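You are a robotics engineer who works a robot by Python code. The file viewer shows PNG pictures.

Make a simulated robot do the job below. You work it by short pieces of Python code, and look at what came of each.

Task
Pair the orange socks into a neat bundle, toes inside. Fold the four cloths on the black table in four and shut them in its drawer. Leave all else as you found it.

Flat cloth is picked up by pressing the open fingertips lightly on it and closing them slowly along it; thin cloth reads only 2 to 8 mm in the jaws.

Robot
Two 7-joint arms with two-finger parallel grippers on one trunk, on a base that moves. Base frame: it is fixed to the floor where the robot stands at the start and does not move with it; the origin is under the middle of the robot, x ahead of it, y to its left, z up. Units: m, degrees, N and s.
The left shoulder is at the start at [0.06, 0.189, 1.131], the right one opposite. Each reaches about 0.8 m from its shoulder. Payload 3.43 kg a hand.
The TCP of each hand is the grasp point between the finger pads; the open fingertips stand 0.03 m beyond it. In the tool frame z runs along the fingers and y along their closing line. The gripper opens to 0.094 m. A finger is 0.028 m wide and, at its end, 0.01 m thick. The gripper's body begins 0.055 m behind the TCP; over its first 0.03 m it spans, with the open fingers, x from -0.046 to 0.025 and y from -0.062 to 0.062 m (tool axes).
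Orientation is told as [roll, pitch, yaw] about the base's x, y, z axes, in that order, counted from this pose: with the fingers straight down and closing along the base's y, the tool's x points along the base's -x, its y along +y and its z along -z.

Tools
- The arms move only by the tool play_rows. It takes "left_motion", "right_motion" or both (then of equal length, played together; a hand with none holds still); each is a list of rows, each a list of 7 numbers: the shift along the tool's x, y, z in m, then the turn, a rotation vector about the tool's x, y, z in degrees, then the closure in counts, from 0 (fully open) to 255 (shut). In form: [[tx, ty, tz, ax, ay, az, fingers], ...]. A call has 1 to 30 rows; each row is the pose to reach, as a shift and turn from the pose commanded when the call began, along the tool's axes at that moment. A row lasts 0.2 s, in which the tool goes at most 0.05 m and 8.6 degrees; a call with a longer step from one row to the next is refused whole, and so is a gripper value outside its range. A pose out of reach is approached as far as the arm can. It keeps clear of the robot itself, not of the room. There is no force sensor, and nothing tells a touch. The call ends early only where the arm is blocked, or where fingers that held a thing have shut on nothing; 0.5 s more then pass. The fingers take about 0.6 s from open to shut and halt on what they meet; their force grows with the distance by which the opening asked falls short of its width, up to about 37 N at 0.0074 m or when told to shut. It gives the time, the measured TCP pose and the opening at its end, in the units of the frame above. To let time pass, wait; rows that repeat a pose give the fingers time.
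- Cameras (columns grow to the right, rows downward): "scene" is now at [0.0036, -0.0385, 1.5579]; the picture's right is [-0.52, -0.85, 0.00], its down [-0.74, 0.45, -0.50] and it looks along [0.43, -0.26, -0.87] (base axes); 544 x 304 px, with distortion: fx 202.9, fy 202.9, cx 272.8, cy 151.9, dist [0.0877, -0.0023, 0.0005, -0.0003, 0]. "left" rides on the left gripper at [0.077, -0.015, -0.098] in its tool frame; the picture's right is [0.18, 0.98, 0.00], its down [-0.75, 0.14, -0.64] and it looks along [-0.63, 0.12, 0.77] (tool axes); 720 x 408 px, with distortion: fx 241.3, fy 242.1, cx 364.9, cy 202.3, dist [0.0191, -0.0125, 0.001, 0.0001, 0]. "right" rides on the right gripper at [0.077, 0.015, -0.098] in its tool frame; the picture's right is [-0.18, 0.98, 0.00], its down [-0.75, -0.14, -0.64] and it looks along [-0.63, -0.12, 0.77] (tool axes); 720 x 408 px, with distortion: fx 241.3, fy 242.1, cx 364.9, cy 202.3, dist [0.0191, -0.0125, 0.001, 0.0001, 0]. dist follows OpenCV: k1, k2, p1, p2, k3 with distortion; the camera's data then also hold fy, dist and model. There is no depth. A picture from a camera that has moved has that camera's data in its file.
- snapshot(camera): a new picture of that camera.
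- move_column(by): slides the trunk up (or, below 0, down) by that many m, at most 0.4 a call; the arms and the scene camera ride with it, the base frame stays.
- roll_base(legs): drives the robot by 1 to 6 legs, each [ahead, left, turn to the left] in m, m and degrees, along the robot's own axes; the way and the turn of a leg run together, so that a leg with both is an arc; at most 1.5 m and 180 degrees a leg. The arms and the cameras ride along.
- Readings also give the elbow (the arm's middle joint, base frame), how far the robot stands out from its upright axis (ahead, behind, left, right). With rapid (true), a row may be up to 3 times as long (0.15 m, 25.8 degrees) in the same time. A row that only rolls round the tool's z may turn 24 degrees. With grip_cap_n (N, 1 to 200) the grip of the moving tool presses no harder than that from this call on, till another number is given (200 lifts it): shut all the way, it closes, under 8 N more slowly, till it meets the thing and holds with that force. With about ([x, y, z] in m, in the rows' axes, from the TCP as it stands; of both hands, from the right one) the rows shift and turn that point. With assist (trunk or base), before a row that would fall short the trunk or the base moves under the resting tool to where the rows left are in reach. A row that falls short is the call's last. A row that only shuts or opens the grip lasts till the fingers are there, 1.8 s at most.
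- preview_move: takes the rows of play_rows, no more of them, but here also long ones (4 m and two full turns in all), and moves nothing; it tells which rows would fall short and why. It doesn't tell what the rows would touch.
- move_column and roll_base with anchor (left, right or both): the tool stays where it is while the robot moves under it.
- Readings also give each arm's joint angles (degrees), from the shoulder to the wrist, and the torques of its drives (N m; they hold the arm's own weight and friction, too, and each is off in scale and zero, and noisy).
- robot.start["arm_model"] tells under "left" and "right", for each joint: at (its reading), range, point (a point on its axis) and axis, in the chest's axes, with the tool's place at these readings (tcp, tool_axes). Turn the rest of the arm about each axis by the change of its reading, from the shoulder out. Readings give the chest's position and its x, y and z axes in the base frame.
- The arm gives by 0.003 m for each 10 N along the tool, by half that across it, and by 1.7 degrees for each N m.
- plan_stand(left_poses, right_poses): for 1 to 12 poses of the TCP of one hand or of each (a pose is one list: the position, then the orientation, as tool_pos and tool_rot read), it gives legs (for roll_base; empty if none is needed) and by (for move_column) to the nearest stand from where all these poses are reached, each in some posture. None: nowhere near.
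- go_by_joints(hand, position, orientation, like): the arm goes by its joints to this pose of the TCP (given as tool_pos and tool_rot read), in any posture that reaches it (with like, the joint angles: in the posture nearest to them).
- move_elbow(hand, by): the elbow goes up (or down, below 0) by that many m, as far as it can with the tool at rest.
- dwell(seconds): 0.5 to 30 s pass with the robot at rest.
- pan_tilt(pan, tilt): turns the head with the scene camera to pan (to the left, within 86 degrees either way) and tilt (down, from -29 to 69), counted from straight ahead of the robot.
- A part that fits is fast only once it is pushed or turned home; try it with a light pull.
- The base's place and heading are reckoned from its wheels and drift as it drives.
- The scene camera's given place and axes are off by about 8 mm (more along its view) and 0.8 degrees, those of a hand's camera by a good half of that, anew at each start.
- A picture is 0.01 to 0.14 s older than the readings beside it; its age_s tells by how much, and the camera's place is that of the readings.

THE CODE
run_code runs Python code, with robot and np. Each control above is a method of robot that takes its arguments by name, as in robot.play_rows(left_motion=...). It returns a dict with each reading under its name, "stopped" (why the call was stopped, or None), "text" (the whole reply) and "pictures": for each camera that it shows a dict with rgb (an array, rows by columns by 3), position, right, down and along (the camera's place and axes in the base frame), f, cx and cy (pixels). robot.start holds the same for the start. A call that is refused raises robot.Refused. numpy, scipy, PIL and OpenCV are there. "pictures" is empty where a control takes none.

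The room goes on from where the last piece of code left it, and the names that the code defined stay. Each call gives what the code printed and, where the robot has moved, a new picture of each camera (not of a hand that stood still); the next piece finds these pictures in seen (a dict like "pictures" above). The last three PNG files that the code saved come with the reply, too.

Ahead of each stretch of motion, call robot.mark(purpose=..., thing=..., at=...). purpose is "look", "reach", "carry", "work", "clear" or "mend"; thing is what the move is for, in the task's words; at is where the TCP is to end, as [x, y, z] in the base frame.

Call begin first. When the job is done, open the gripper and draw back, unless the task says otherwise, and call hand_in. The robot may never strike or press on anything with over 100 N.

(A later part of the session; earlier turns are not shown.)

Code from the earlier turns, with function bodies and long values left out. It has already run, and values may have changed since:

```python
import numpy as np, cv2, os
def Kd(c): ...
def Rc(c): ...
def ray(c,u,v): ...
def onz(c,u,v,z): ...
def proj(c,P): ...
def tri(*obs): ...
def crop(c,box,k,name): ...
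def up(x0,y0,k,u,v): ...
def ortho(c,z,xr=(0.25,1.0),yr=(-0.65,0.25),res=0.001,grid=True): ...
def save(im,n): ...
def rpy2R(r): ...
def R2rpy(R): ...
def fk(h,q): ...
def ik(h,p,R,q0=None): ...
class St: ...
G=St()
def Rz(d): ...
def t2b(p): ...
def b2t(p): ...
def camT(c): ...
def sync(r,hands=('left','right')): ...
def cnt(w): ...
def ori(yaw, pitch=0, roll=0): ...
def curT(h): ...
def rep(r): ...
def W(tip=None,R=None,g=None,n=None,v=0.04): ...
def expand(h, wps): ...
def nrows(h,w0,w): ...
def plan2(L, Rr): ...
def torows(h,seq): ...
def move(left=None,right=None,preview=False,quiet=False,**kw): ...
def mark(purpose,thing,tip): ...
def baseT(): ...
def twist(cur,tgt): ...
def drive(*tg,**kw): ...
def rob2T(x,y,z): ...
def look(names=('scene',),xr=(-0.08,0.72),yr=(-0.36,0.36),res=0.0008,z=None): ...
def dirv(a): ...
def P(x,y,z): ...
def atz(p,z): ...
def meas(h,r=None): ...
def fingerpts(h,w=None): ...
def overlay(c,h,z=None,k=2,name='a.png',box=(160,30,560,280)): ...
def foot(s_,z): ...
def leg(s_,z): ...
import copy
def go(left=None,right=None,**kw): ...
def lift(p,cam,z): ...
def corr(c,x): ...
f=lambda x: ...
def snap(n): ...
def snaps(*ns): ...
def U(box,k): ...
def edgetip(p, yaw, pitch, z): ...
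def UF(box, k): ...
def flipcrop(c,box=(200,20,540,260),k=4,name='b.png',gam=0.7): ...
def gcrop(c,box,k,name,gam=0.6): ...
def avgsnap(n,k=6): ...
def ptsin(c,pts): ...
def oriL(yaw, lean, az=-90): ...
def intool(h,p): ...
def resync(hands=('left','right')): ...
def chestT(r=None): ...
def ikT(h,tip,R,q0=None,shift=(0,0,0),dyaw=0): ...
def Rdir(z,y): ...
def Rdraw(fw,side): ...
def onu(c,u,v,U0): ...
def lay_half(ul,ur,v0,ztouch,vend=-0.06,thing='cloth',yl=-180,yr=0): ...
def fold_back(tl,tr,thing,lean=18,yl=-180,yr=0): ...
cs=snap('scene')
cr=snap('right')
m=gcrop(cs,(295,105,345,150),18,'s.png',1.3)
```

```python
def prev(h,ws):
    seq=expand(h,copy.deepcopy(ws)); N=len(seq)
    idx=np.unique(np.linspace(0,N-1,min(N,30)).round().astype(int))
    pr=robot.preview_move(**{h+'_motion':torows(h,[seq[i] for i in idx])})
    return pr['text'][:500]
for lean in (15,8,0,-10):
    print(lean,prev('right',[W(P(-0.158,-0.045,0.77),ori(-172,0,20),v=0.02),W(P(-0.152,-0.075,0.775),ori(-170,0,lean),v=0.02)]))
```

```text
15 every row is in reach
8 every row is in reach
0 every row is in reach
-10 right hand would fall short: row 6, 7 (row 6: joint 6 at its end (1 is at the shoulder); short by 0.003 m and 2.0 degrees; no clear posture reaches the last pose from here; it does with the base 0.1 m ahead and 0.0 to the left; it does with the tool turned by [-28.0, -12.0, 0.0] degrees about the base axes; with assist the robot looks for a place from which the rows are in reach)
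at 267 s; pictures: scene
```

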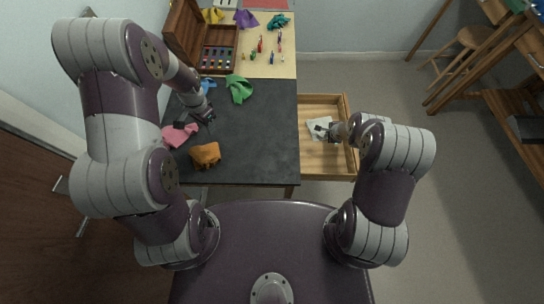

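```python
mark('mend','white cloth',P(-0.149,-0.072,0.79))
r=go(right=[W(P(-0.158,-0.042,0.772),ori(-174,0,20),v=0.02),W(P(-0.149,-0.072,0.79),ori(-168,0,0),v=0.02)])
cs=snap('scene'); cr=snap('right')
m2=gcrop(cr,(220,0,480,220),4,'r.png',1.3)
m=gcrop(cs,(295,105,345,150),18,'s.png',1.3)
```

```text
left tip [0.3697 0.0993 0.9604] rpyT [   3.5    0.  -125. ] open 0.0393 err [-0.4  0.2  0.4] 0.1 q [6.8, 17.8, 30.8, 96.2, -4.8, 32.8, -37.1]
right tip [-0.1489 -0.0707  0.7904] rpyT [ 2.000e-01  1.000e-01 -1.684e+02] open 0.0025 err [-0.   1.4  0.4] 0.5 q [8.6, 95.4, -18.5, 48.2, 0.2, 54.6, 69.1]
t 269.1 chest z 1.1669
at 269 s; pictures: scene, right, r.png, s.png
```

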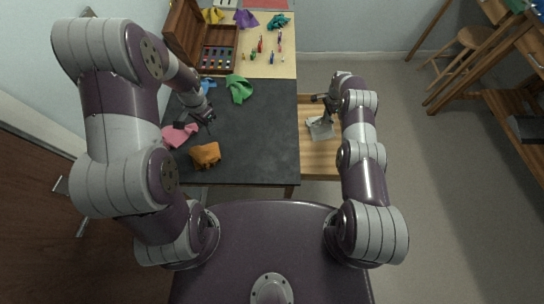

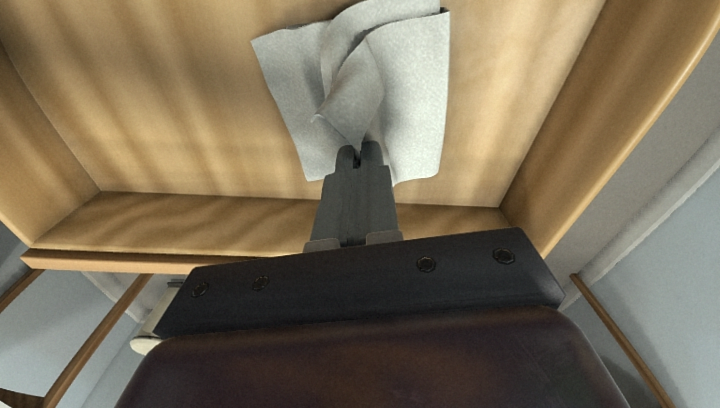

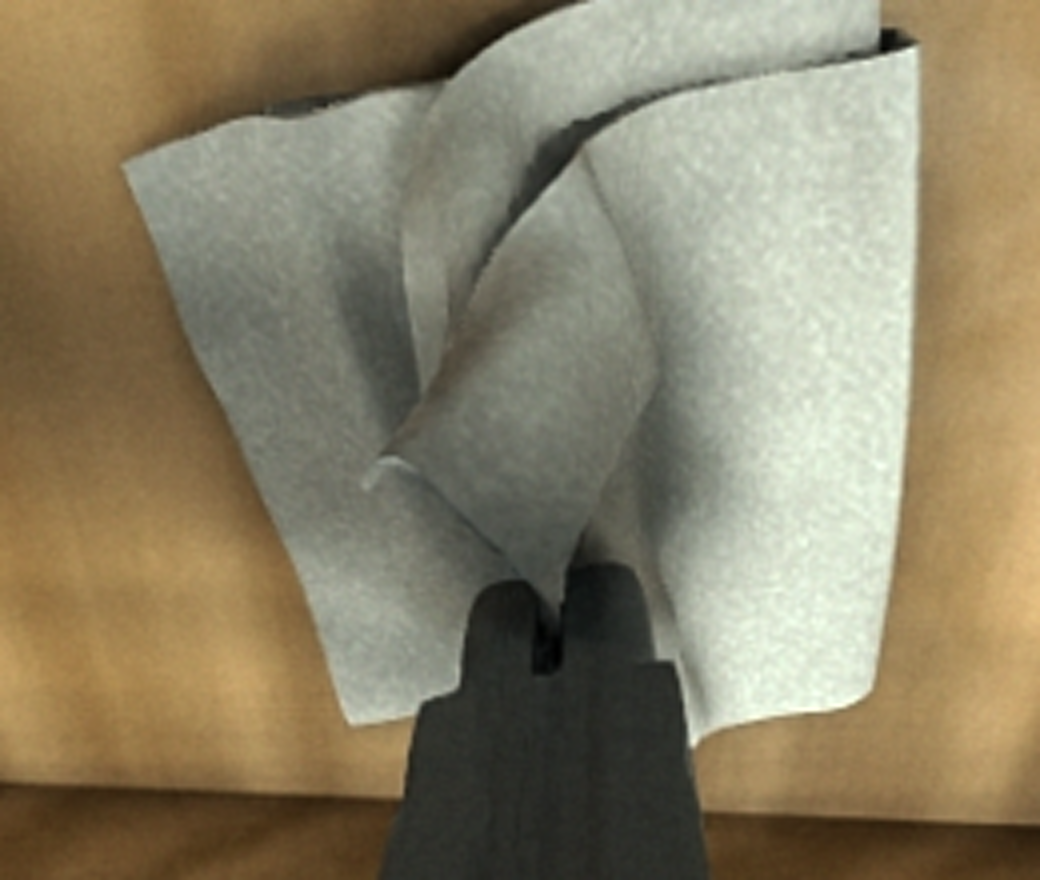

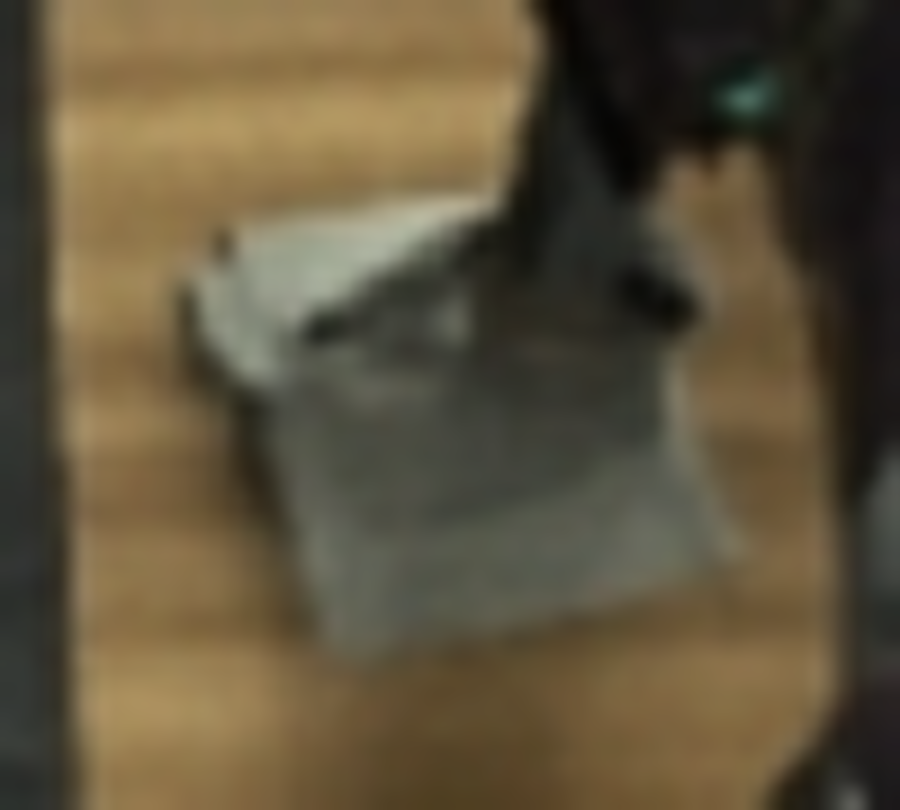

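```python
print('outer fold corners',onz(cr,449,11,0.716),onz(cr,438,173,0.716))
print('lower end corners',onz(cr,251,41,0.708),onz(cr,307,181,0.708), onz(cs,*m(335,660),0.708), onz(cs,*m(750,560),0.708))
print('inner fold corner',onz(cs,*m(188,285),0.712),'outer',onz(cs,*m(232,232),0.716))
p,R=meas('right')[:2]; tip=p+0.03*R[:,2]; print(tip)
fe=tip+0.014*R[:,0]-0.012*R[:,2]
for z in (0.80,0.79,0.78,0.77,0.76,0.75):
    q=onz(cr,312,122,z); q2=onz(cr,318,114,z); print(z,q,round(np.linalg.norm(q-fe),3),(proj(cs,q[None])[0]-[295,105])*18,'|',(proj(cs,q2[None])[0]-[295,105])*18)
m=gcrop(cs,(295,105,345,150),18,'s.png',0.7)
m2=gcrop(cr,(280,60,400,180),8,'r.png',0.8)
```

```text
outer fold corners [-0.07682882 -0.12615093  0.716     ] [-0.20250879 -0.14587192  0.716     ]
lower end corners [-0.09673334  0.01190185  0.708     ] [-0.21982412 -0.01198313  0.708     ] [-0.09607176  0.01155314  0.708     ] [-0.21886703 -0.02016799  0.708     ]
inner fold corner [-0.06464056 -0.11735897  0.712     ] outer [-0.07871983 -0.13375339  0.716     ]
[-0.14894301 -0.07067974  0.79040023]
0.8 [-0.11935502 -0.04457905  0.8       ] 0.028 [454.11372559 298.65067554] | [437.53222436 288.44410269]
0.79 [-0.12334085 -0.04245884  0.79      ] 0.031 [461.75237858 326.63577813] | [443.90830249 315.61661055]
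0.78 [-0.12732667 -0.04033862  0.78      ] 0.036 [469.27827982 354.16986639] | [450.18928088 342.34447383]
0.77 [-0.1313125  -0.03821841  0.77      ] 0.044 [476.69413098 381.26459192] | [456.37744286 368.63926659]
0.76 [-0.13529833 -0.0360982   0.76      ] 0.053 [484.00254084 407.93118637] | [462.47499351 394.51214456]
0.75 [-0.13928416 -0.03397799  0.75      ] 0.063 [491.20602953 434.18048072] | [468.48406321 419.97386432]
at 269 s; pictures: s.png, r.png
```

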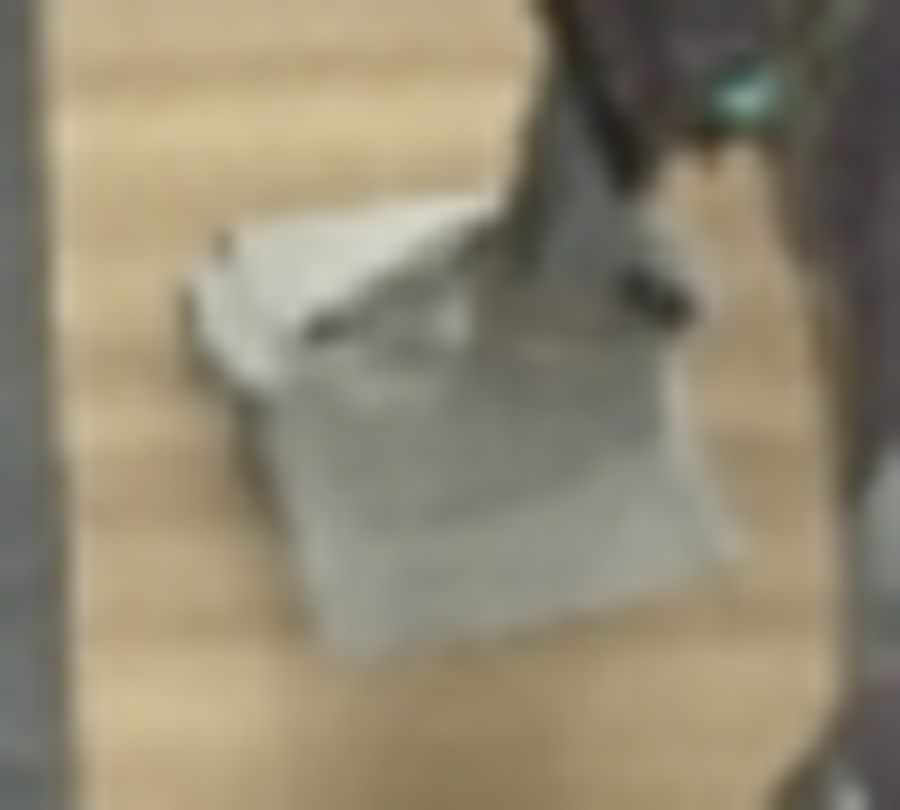

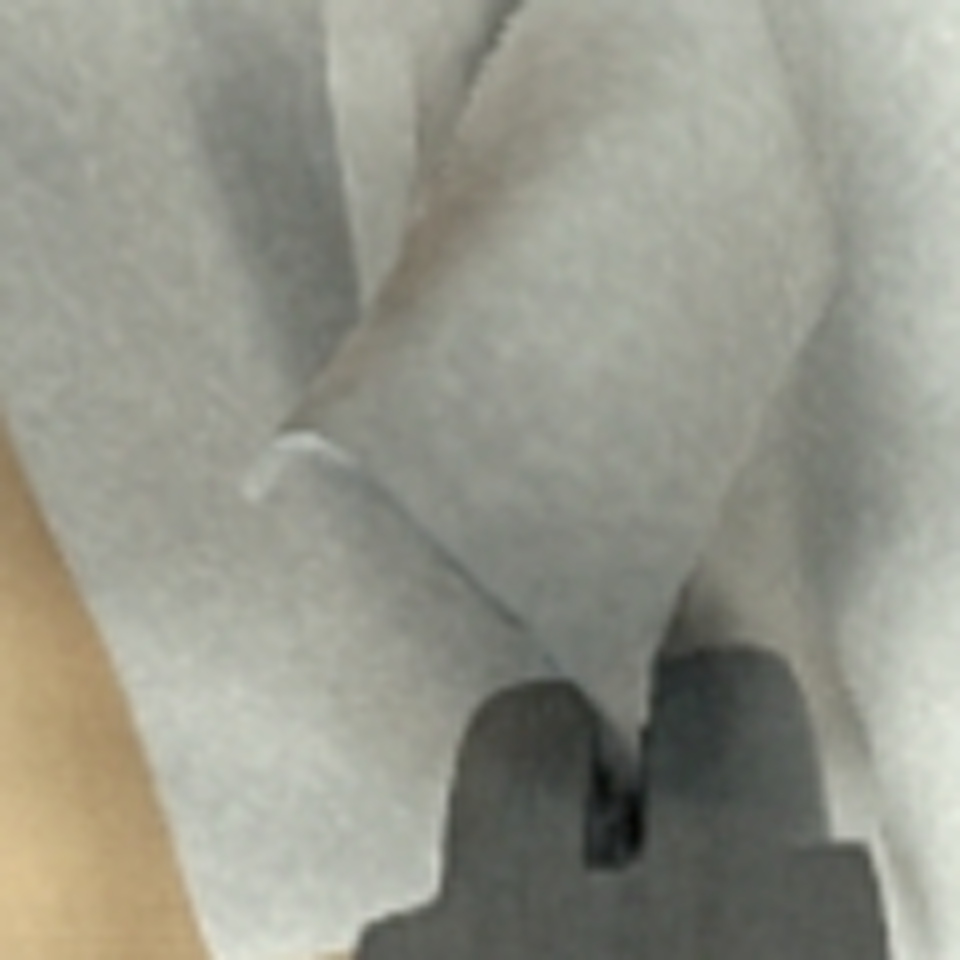

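```python
mark('work','white cloth',P(-0.154,-0.019,0.717))
r=go(right=[W(P(-0.151,-0.052,0.76),ori(-168,0,2),v=0.014),W(P(-0.153,-0.03,0.733),ori(-168,0,5),v=0.012),W(P(-0.154,-0.019,0.718),ori(-168,0,8),v=0.01)])
cs=snap('scene'); cr=snap('right')
m2=gcrop(cr,(220,0,520,220),4,'r.png',1.0)
m=gcrop(cs,(295,105,345,150),18,'s.png',1.0)
```

```text
left tip [0.3697 0.0989 0.9602] rpyT [   3.5    0.  -125. ] open 0.0393 err [-0.3 -0.1  0.2] 0.1 q [6.7, 17.9, 30.8, 96.2, -4.8, 32.9, -37.1]
right tip [-0.1549 -0.0192  0.718 ] rpyT [ 8.100e+00  1.000e-01 -1.683e+02] open 0.0025 err [-1.  -0.2 -0. ] 0.3 q [11.6, 88.0, -10.1, 73.2, 9.3, 21.7, 57.6]
t 271.3 chest z 1.1669
at 271 s; pictures: scene, right, r.png, s.png
```

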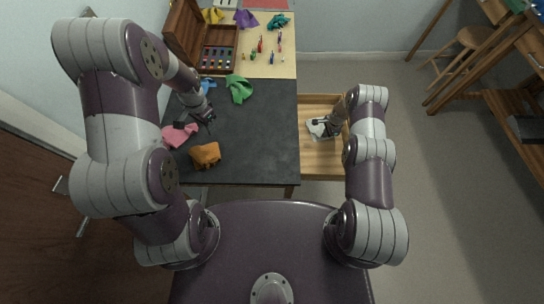

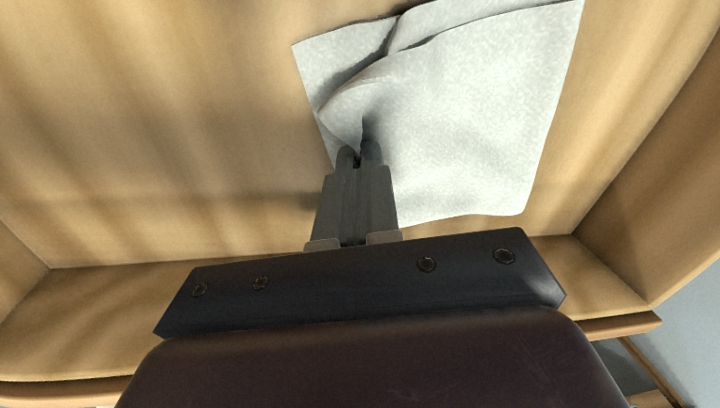

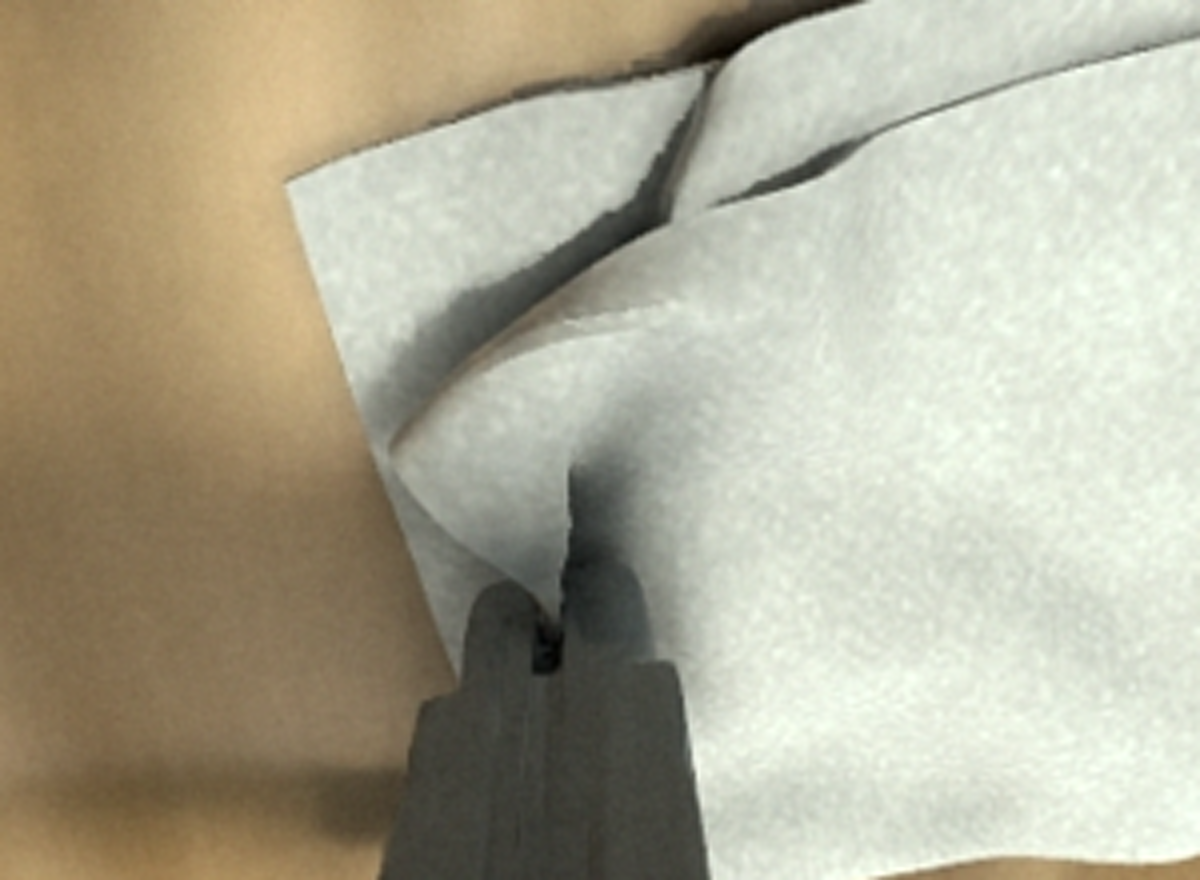

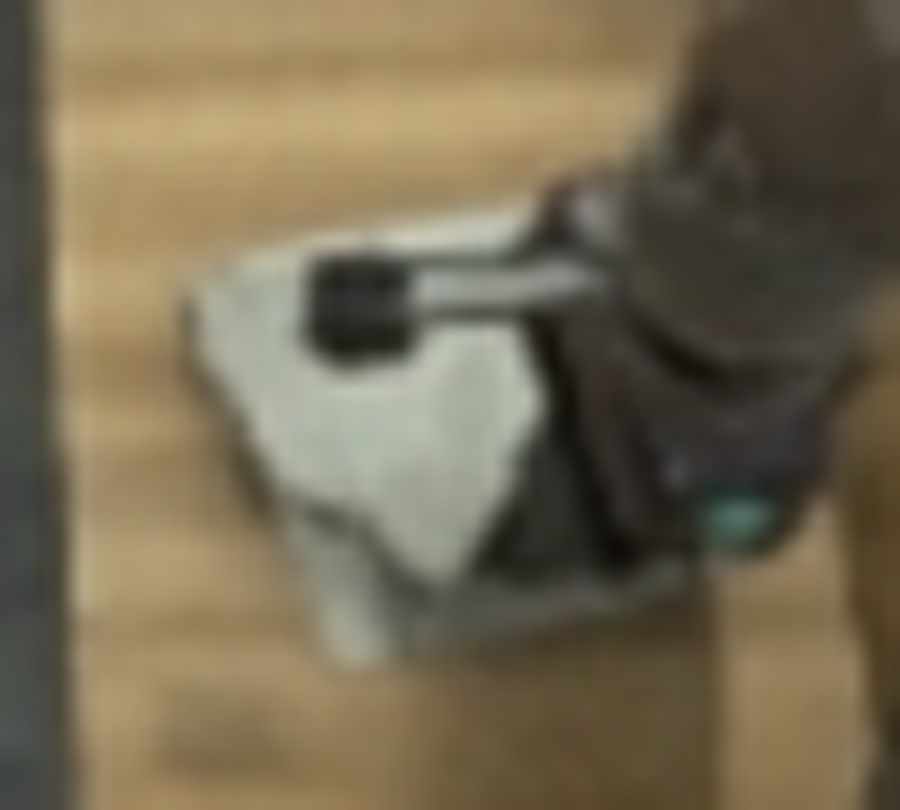

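```python
mark('clear','white cloth',P(-0.155,0.0,0.84))
r=go(right=[W(P(-0.157,-0.007,0.720),g=0.028,n=3),W(P(-0.158,0.0,0.755),v=0.02),W(P(-0.155,0.0,0.84),ori(-172,0,12),g=0.036,v=0.035)])
cs=snap('scene'); cr=snap('right')
m2=gcrop(cr,(280,0,520,220),4,'r.png',1.0)
m=gcrop(cs,(295,105,345,150),18,'s.png',1.0)
```

```text
left tip [0.3696 0.0987 0.9601] rpyT [   3.4    0.  -125. ] open 0.0393 err [-0.4 -0.4  0.1] 0.1 q [6.7, 18.0, 30.8, 96.1, -4.8, 32.9, -37.1]
right tip [-0.1552  0.      0.8404] rpyT [  12.1    0.2 -172.3] open 0.0365 err [-0.2  0.1  0.4] 0.4 q [12.6, 63.6, -7.1, 96.5, 16.3, 16.2, 53.9]
t 273.6 chest z 1.1669
at 274 s; pictures: scene, right, r.png, s.png
```

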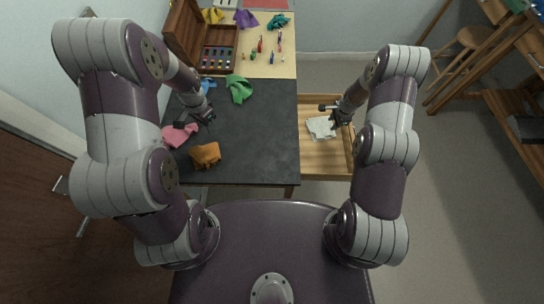

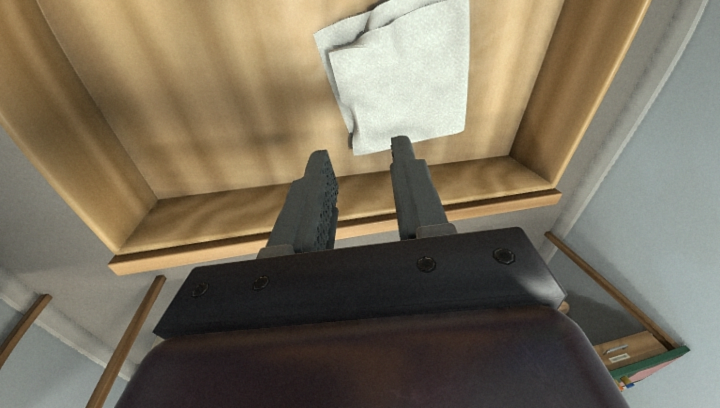

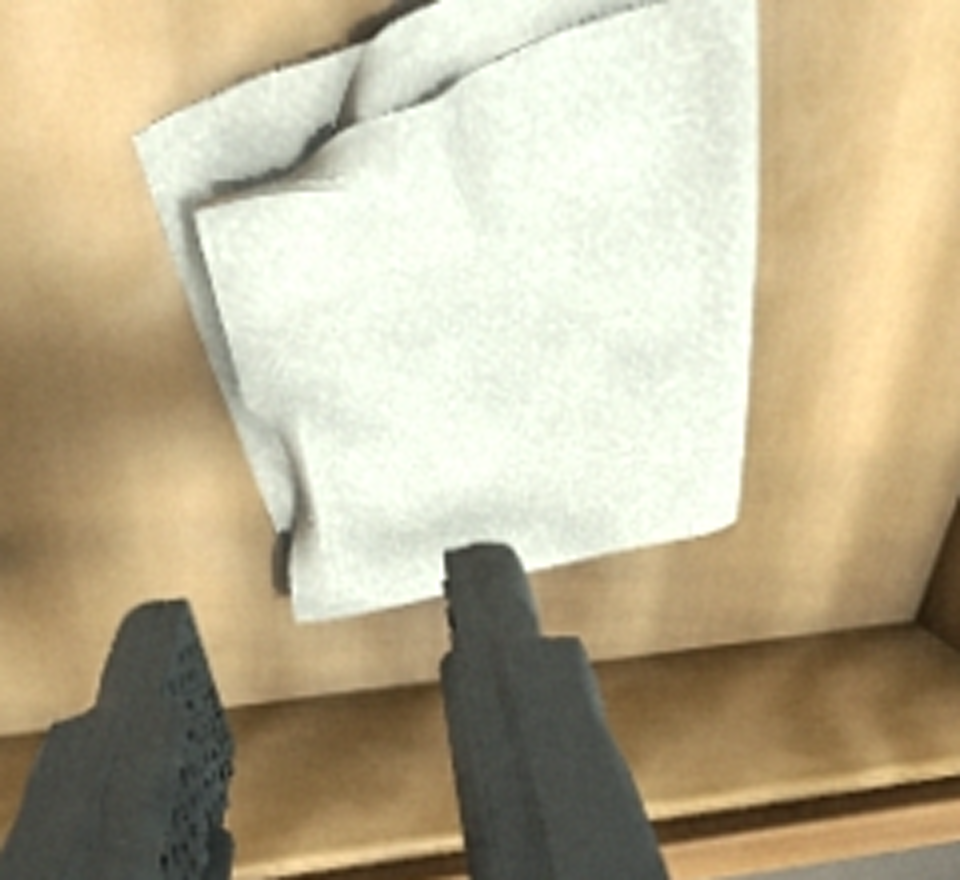

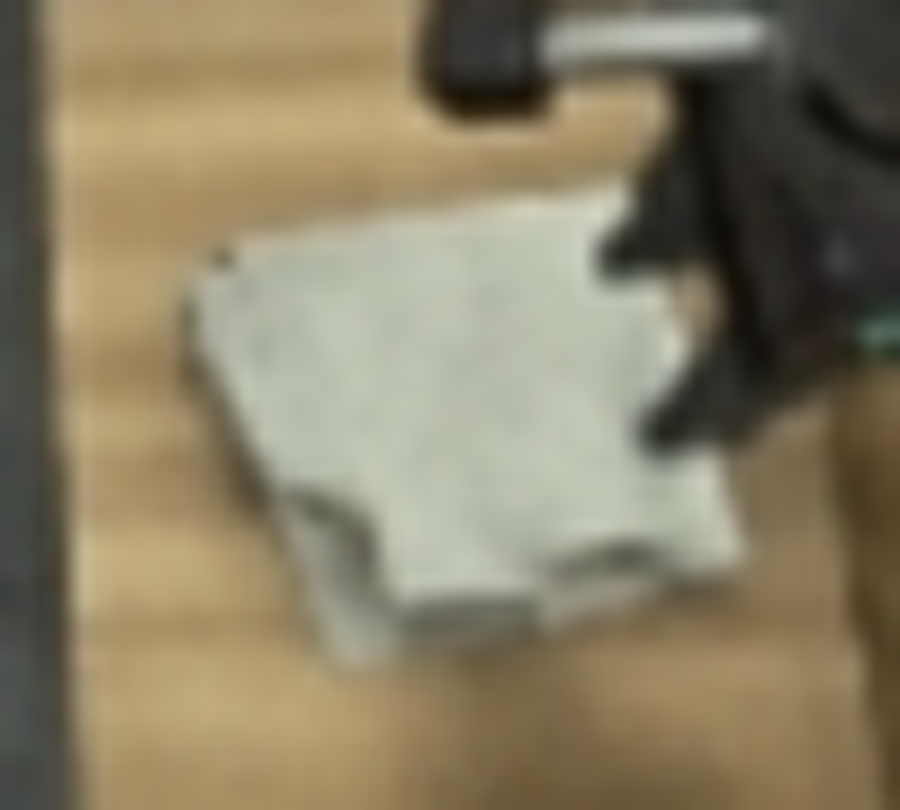

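```python
print('fold',onz(cr,469,0,0.713),onz(cr,464,130,0.713),'top corners',onz(cr,329,52,0.716),onz(cr,354,155,0.712),'low',onz(cr,313,34,0.708))
print('tuck start',onz(cr,370,12,0.712),onz(cr,364,33,0.712))
for lean in (5,0,-5,-8):
    for dz in (0,-0.03,0.03):
        print(lean,dz,ikT('right',P(-0.137,-0.123,0.706),ori(-171,0,lean),shift=(0,0,dz)))
    print(prev('right',[W(P(-0.14,-0.10,0.76),ori(-171,0,10)),W(P(-0.137,-0.123,0.706),ori(-171,0,lean),v=0.02)]))
save(ortho(cr,0.712,xr=(-0.26,-0.04),yr=(-0.2,0.06),res=0.0003),'r.png')
```

```text
fold [-0.07941683 -0.12734898  0.713     ] [-0.20180836 -0.1490408   0.713     ] top corners [-0.10878458  0.00274188  0.716     ] [-0.21382262 -0.01178607  0.712     ] low [-0.09533815  0.01405543  0.708     ]
tuck start [-0.08300026 -0.03668686  0.712     ] [-0.0973266  -0.03060242  0.712     ]
5 0 (array([  7., 112., -12.,  20.,   2.,  50.,  72.]), np.float64(23.8), np.float64(5.9))
5 -0.03 (array([  7., 109., -12.,  20.,   2.,  54.,  72.]), np.float64(17.4), np.float64(4.6))
5 0.03 (array([  7., 115., -12.,  20.,   2.,  46.,  72.]), np.float64(31.3), np.float64(7.4))
right hand would fall short: row 5, 6, 7 (row 5: joint 6 at its end (1 is at the shoulder); short by 0.004 m and 0.0 degrees; no clear posture reaches the last pose from here; it does with the base 0.1 m ahead and 0.0 to the left; with assist the robot looks for a place from which the rows are in reach)
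0 0 (array([  7., 111., -12.,  20.,   0.,  53.,  74.]), np.float64(33.0), np.float64(8.4))
0 -0.03 (array([  7., 107., -12.,  24.,   0.,  54.,  74.]), np.float64(25.7), np.float64(7.6))
0 0.03 (array([  7., 114., -12.,  20.,   0.,  49.,  74.]), np.float64(40.3), np.float64(9.8))
right hand would fall short: row 5, 6, 7 (row 5: joint 6 at its end (1 is at the shoulder); short by 0.008 m and 1.0 degrees; no clear posture reaches the last pose from here; it does with the base 0.1 m ahead and 0.0 to the left and the trunk moved by -0.15; with assist the robot looks for a place from which the rows are in reach)
-5 0 (array([  6., 110., -12.,  22.,  -2.,  54.,  75.]), np.float64(41.3), np.float64(11.4))
-5 -0.03 (array([  6., 105., -12.,  27.,  -2.,  54.,  75.]), np.float64(33.8), np.float64(10.9))
-5 0.03 (array([  6., 114., -12.,  20.,  -2.,  51.,  75.]), np.float64(49.4), np.float64(12.4))
right hand would fall short: row 5, 6, 7 (row 5: joint 6 at its end (1 is at the shoulder); short by 0.01 m and 3.0 degrees; no clear posture reaches the last pose from here; it does with the base 0.1 m ahead and 0.0 to the left and the trunk moved by -0.15; with assist the robot looks for a place from which the rows are in reach)
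-8 0 (array([  6., 109., -12.,  23.,  -2.,  54.,  76.]), np.float64(45.8), np.float64(13.4))
-8 -0.03 (array([  6., 104., -12.,  29.,  -2.,  54.,  76.]), np.float64(38.5), np.float64(13.0))
-8 0.03 (array([  6., 113., -12.,  20.,  -2.,  53.,  76.]), np.float64(54.9), np.float64(14.0))
right hand would fall short: row 5, 6, 7 (row 5: joint 6 at its end (1 is at the shoulder); short by 0.012 m and 3.0 degrees; no clear posture reaches the last pose from here; it does with the base 0.2 m ahead and 0.0 to the left; with assist the robot looks for a place from which the rows are in reach)
at 274 s; pictures: scene, r.png
```

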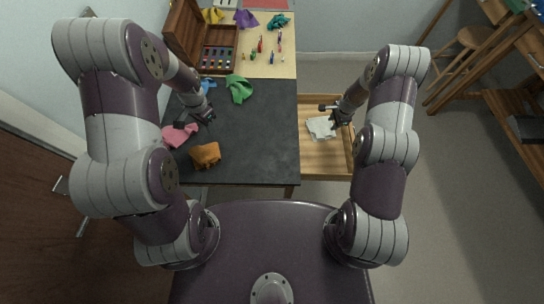

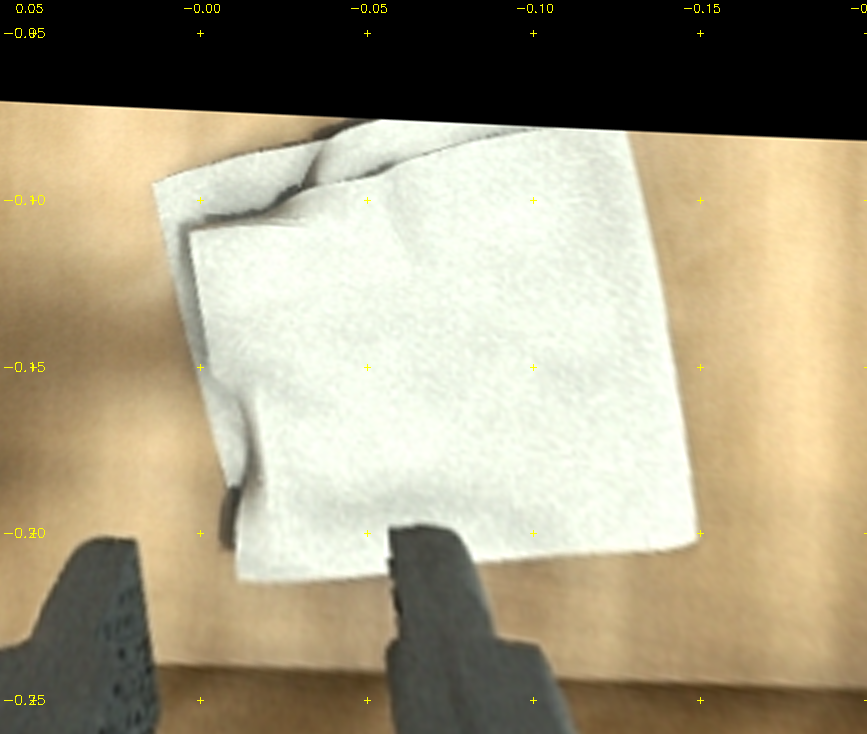

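```python
print(robot.start['text'][:2500])
print([k for k in G.last.keys()])
print(baseT())
save(cv2.resize(cs['rgb'][150:304,150:400],None,fx=4,fy=4,interpolation=cv2.INTER_CUBIC),'s.png')
cl=snap('left'); save(cl['rgb'],'l.png')
```

```text
time: 0.0
left_tool_pos: [0.4079, 0.0919, 0.869]
left_tool_rot: [0.0, -0.4, 0.1]
left_opening: 0.0939
left_joint angles: [-15.6, 32.0, 26.3, 102.8, -0.3, 18.5, 16.0]
left_joint torques: [-0.46, -8.84, -6.24, -2.77, -0.14, 0.1, 0.07]
left_elbow: [0.2889, 0.125, 1.32]
right_tool_pos: [0.3293, -0.2543, 0.9645]
right_tool_rot: [-0.2, -0.1, -0.3]
right_opening: 0.0939
right_joint angles: [13.4, 9.4, 21.6, 126.1, -0.6, 22.8, -12.6]
right_joint torques: [0.04, -7.73, -6.71, -2.34, -0.04, 0.06, -0.05]
right_elbow: [0.1932, -0.2212, 1.406]
trunk travel left (down, up): [-0.703, 0.287]
robot x, y, heading: [-0.0018, -0.002, -0.0]
stands out: [0.45, 0.23, 0.27, 0.31]
chest position: [0.0017, -0.0004, 1.1304]
chest axes: [[1.0, 0.0, -0.0014], [0.0, 1.0, 0.0005], [0.0014, -0.0005, 1.0]]
head pan, tilt: [-31.6, 59.9]
['stopped', 'text', 'time', 'left_tool_pos', 'left_tool_rot', 'left_opening', 'left_joint angles', 'left_joint torques', 'left_elbow', 'right_tool_pos', 'right_tool_rot', 'right_opening', 'right_joint angles', 'right_joint torques', 'right_elbow', "right joints allow a turn about the tool's z of", 'trunk travel left (down, up)', 'robot x, y, heading', 'stands out', 'chest position', 'chest axes', 'head pan, tilt', 'pictures']
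[  0.13028324   0.54083077 -90.8       ]
at 274 s; pictures: s.png, l.png
```

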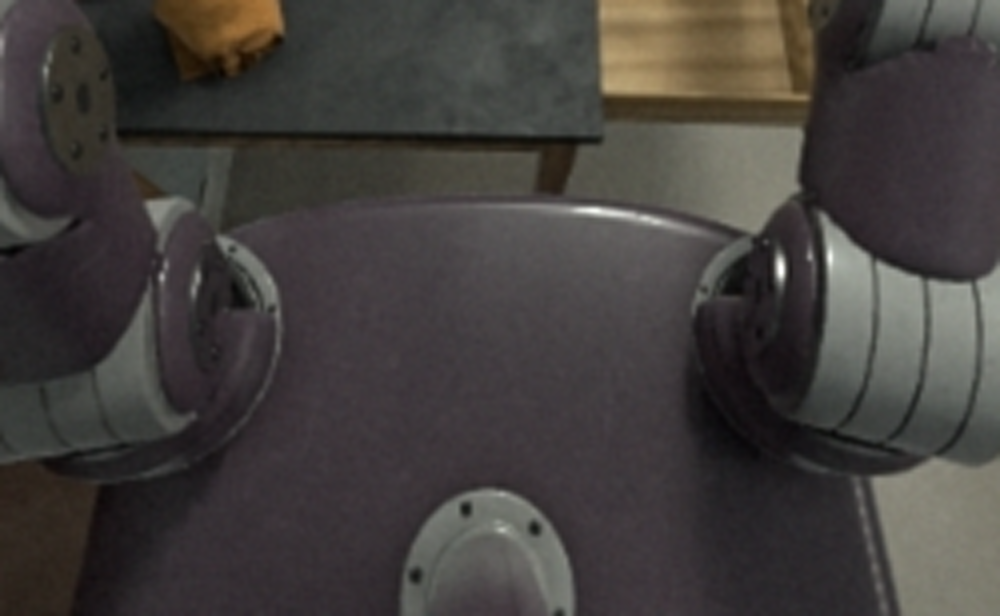

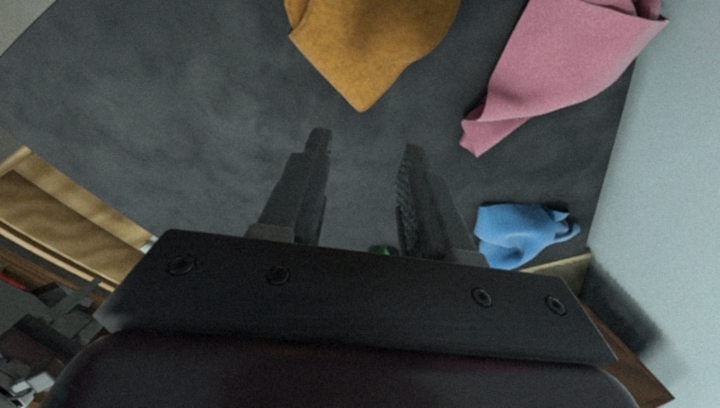

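```python
ax=dirv(99); fold=P(-0.135,-0.137,0)
def pushtip(f,lean,z=0.7055,g=0.036):
    R=ori(-171,0,lean); return atz(f,z)+(g/2+0.01)*R[:,1],R
for lean in (20,25,30):
    t0,R0_=pushtip(fold-0.008*ax,lean); t1,R1_=pushtip(fold+0.06*ax,15)
    print(lean,t0,t1,prev('right',[W(t0+[0,0.012,0.04],R0_),W(t0,v=0.015),W(t1,R1_,v=0.012)]))
for d in (0.05,0.06,0.07,0.08):
    t=atz(fold+(d+0.0145)*ax,0.7055)
    print(d,t,[ikT('right',t,ori(-171,0,l))[0:3] for l in (0,-5)])
```

```text
20 [-0.12963252 -0.17088896  0.71507656] [-0.14015515 -0.10445164  0.71274693] right hand would fall short: row 5, 6, 7, 8, 9, 10, 11, 12 (row 5: the arm is stretched; short by 0.009 m and 0.0 degrees; another posture of the arm reaches the last pose; with assist the robot looks for a place from which the rows are in reach)
25 [-0.12977875 -0.1699657   0.71733331] [-0.14015515 -0.10445164  0.71274693] right hand would fall short: row 7, 8, 9, 10 (row 7: the arm is stretched; short by 0.013 m and 0.0 degrees; another posture of the arm reaches the last pose; with assist the robot looks for a place from which the rows are in reach)
30 [-0.12995519 -0.16885168  0.7195    ] [-0.14015515 -0.10445164  0.71274693] right hand would fall short: row 8 (row 8: the arm is stretched; short by 0.005 m and 0.0 degrees; another posture of the arm reaches the last pose; with assist the robot looks for a place from which the rows are in reach)
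0.05 [-0.14509002 -0.0732941   0.7055    ] [(array([  8., 109., -12.,  27.,   0.,  54.,  72.]), np.float64(8.1), np.float64(2.6)), (array([  8., 107., -12.,  30.,  -2.,  54.,  74.]), np.float64(16.8), np.float64(5.8))]
0.06 [-0.14665437 -0.06341722  0.7055    ] [(array([  8., 108., -12.,  29.,   0.,  54.,  72.]), np.float64(4.0), np.float64(1.4)), (array([  8., 107., -12.,  32.,  -2.,  54.,  74.]), np.float64(12.8), np.float64(4.7))]
0.07 [-0.14821871 -0.05354034  0.7055    ] [(array([  9., 107., -12.,  31.,   0.,  54.,  72.]), np.float64(0.3), np.float64(0.1)), (array([  8., 106., -12.,  34.,  -2.,  54.,  73.]), np.float64(9.1), np.float64(3.5))]
0.08 [-0.14978306 -0.04366345  0.7055    ] [(array([  9., 103., -13.,  42.,   0.,  48.,  71.]), np.float64(0.0), np.float64(0.0)), (array([  8., 105., -12.,  36.,  -2.,  54.,  73.]), np.float64(5.7), np.float64(2.2))]
at 274 s; pictures: scene
```

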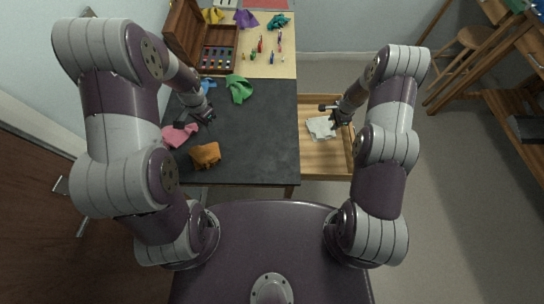

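```python
t0,R0_=pushtip(fold-0.014*ax,36,z=0.7045); t1,R1_=pushtip(fold+0.03*ax,24,z=0.7045)
mark('mend','white cloth',t1)
r=go(right=[W(t0+[0,0.012,0.045],R0_),W(t0,v=0.015),W(t1,R1_,v=0.012)])
cs=snap('scene'); cr=snap('right')
m2=gcrop(cr,(40,0,440,260),2.5,'r.png',1.0)
m=gcrop(cs,(295,105,345,155),18,'s.png',1.0)
```

```text
left tip [0.37   0.0989 0.96  ] rpyT [   3.4    0.  -125. ] open 0.0393 err [ 0.1 -0.2  0. ] 0.1 q [6.7, 17.9, 30.8, 96.2, -4.8, 32.8, -37.1]
right tip [-0.1361 -0.1365  0.719 ] rpyT [ 2.460e+01 -1.000e-01 -1.714e+02] open 0.0357 err [-0.3 -3.5  3. ] 0.7 q [9.2, 102.2, -11.7, 43.6, 19.3, 23.4, 55.3]
t 276.5 chest z 1.1669
at 277 s; pictures: scene, right, r.png, s.png
```

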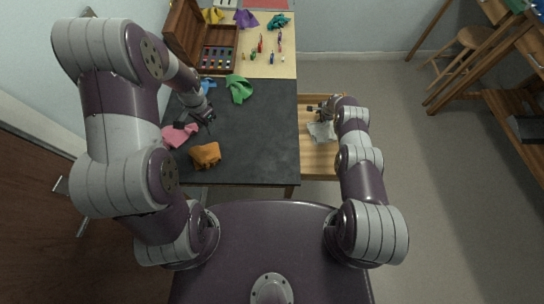

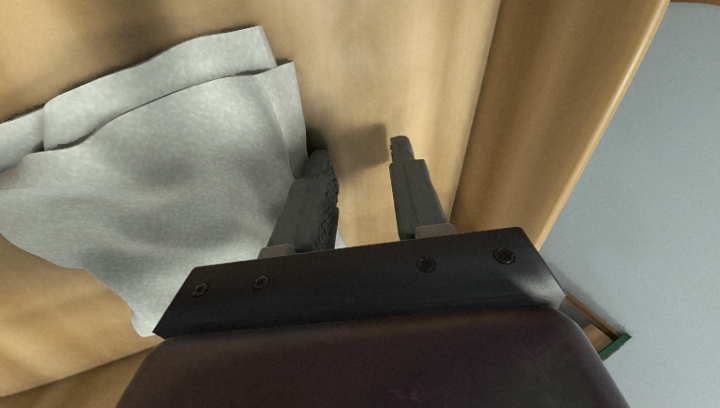

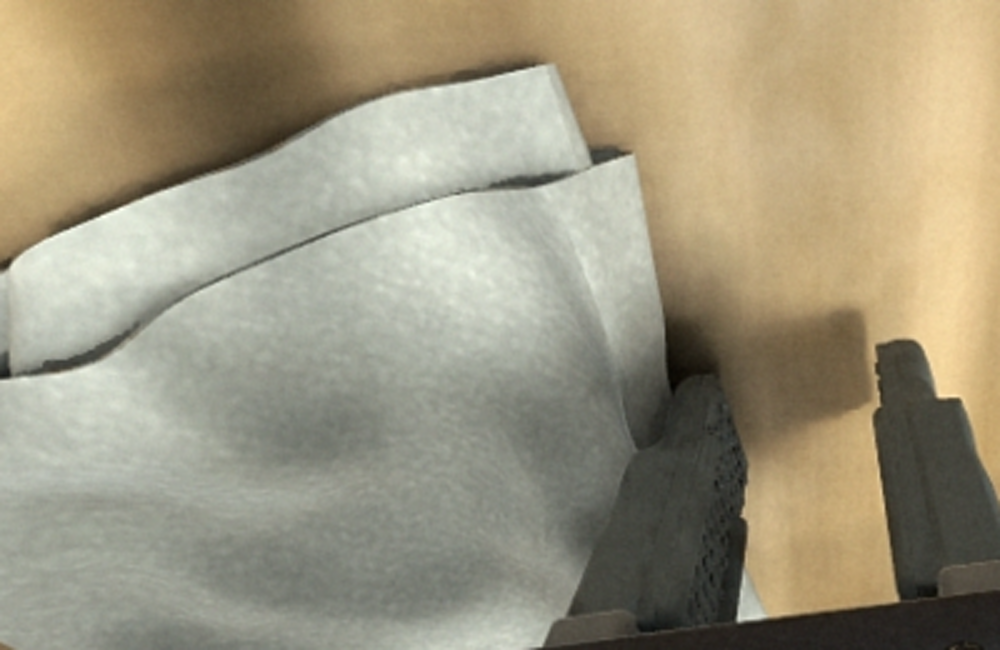

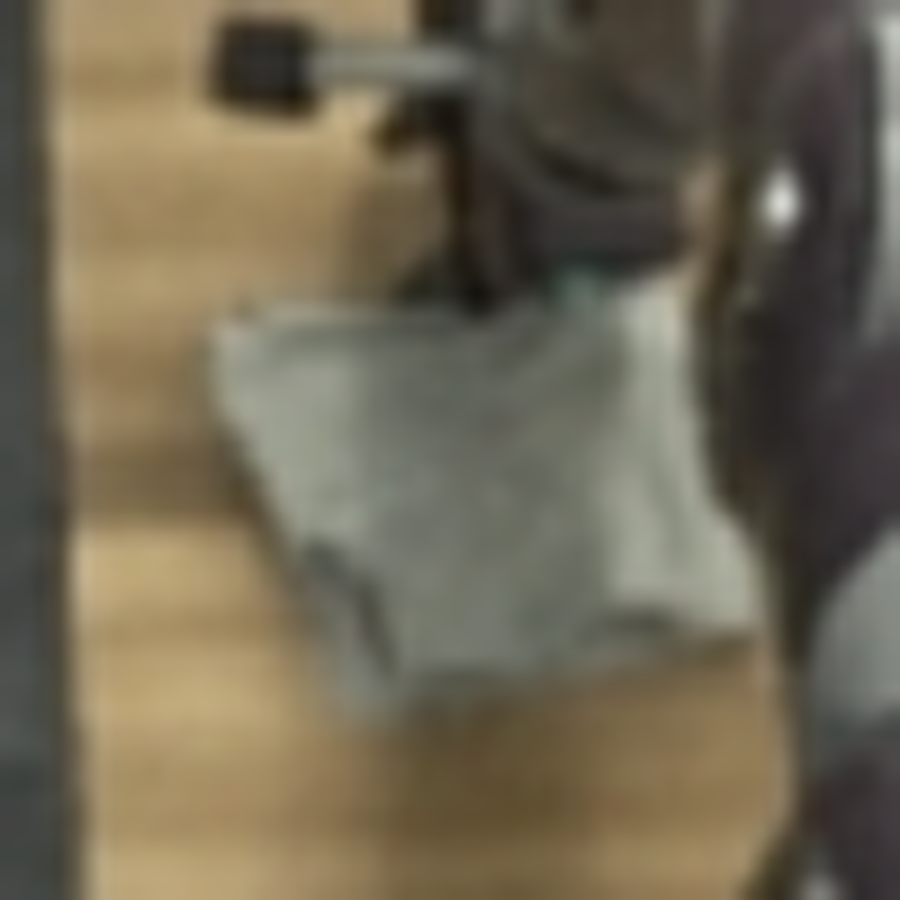

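```python
t1,R1_=pushtip(fold+0.095*ax,8,z=0.7075)
t2=atz(fold+0.095*ax,0.75)
mark('mend','white cloth',t2)
r=go(right=[W(t1,R1_,v=0.014),W(t1+[0,-0.006,0.03],ori(-172,0,3),v=0.015),W(t2,ori(-173,0,0),v=0.02)])
cs=snap('scene'); cr=snap('right')
m2=gcrop(cr,(100,0,500,260),2.5,'r.png',1.0)
save(ortho(cr,0.713,xr=(-0.26,-0.04),yr=(-0.12,0.12),res=0.0003),'s.png')
```

```text
left tip [0.3696 0.0988 0.9602] rpyT [   3.4    0.  -125. ] open 0.0393 err [-0.4 -0.3  0.2] 0.1 q [6.7, 17.9, 30.8, 96.2, -4.8, 32.9, -37.1]
right tip [-0.1504 -0.0438  0.7501] rpyT [ 2.000e-01  1.000e-01 -1.733e+02] open 0.0365 err [-0.6 -0.6  0.1] 0.4 q [9.2, 91.0, -10.3, 54.8, 0.2, 44.2, 73.4]
t 279.1 chest z 1.1669
at 279 s; pictures: scene, right, r.png, s.png
```

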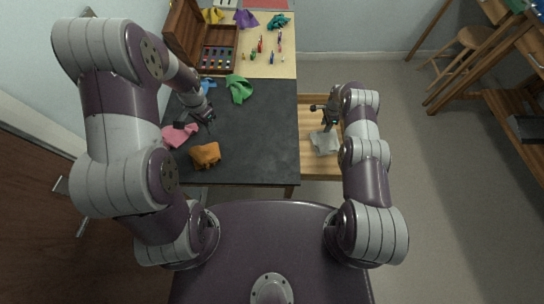

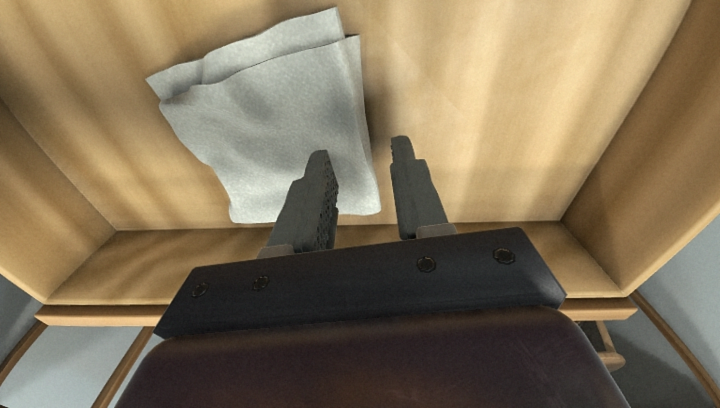

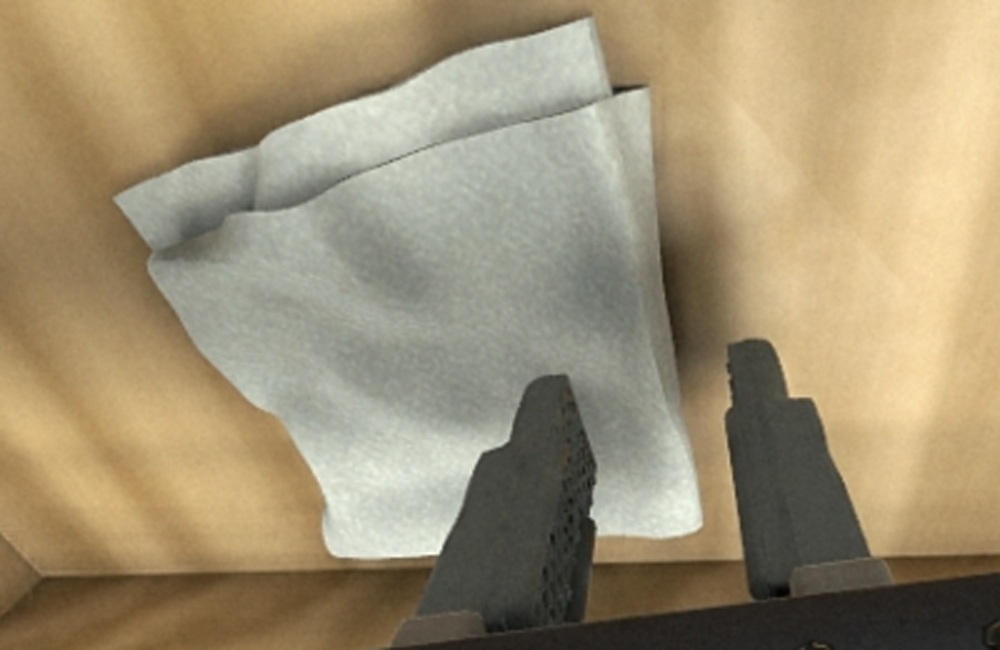

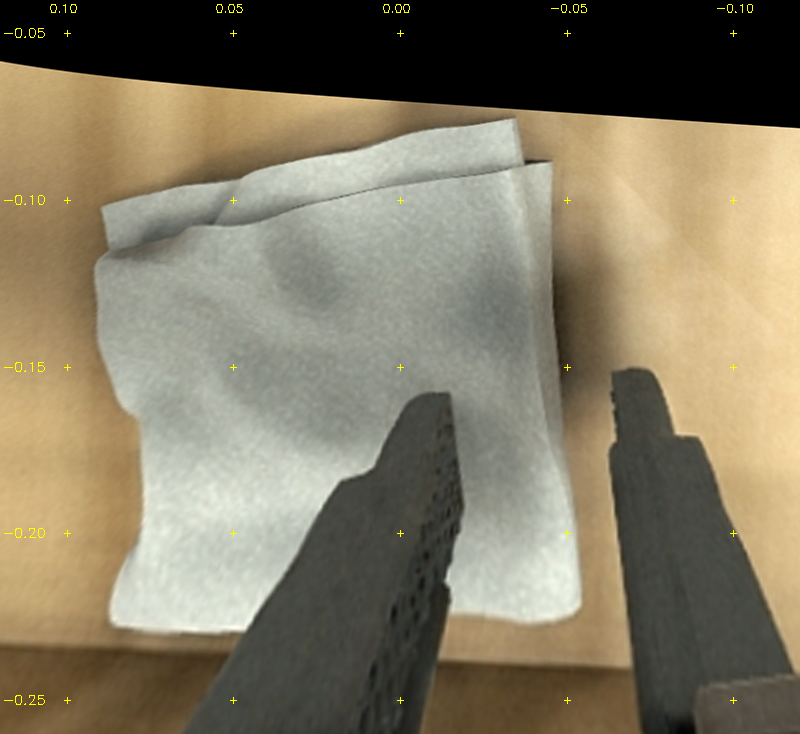

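```python
def edge_pinch(h,e,yaw,sg,z,tilt=4,depth=0.0145,approach=None,g0=0.036,close=True):
    # e: point on the edge; sg=+1 if the cloth lies on the tool's +y side of the edge, else -1
    R=ori(yaw,0,sg*tilt); inw=sg*ori(yaw)[:,1]
    t=atz(np.array(e)+depth*inw,z)
    ws=(approach or [])+[W(t,R,g=g0,v=0.014)]
    if close: ws+=[W(t+0.011*inw,g=0.014,n=4),W(t+0.017*inw,g=0,n=2)]
    return ws
e=P(-0.152,-0.047,0)
ws=edge_pinch('right',e,-176,-1,0.7085,tilt=4)
print([w['tip'] for w in ws]); print(prev('right',ws))
mark('mend','white cloth',ws[0]['tip'])
r=go(right=ws)
cs=snap('scene'); cr=snap('right')
m2=gcrop(cr,(100,0,500,260),2.5,'r.png',1.0)
```

```text
[array([-0.15301147, -0.03253532,  0.7085    ]), array([-0.15377879, -0.02156212,  0.7085    ]), array([-0.15419733, -0.01557673,  0.7085    ])]
every row is in reach
left tip [0.3699 0.0991 0.9601] rpyT [   3.4    0.  -125. ] open 0.0393 err [-0.1  0.   0.1] 0.1 q [6.7, 17.9, 30.8, 96.1, -4.8, 32.9, -37.1]
right tip [-0.1538 -0.0173  0.7105] rpyT [  -3.7    0.  -176.2] open 0.0088 err [ 0.4 -1.6  2. ] 0.4 q [9.7, 96.1, -8.9, 50.6, -1.2, 45.6, 76.7]
t 281.6 chest z 1.1668
at 282 s; pictures: scene, right, r.png
```

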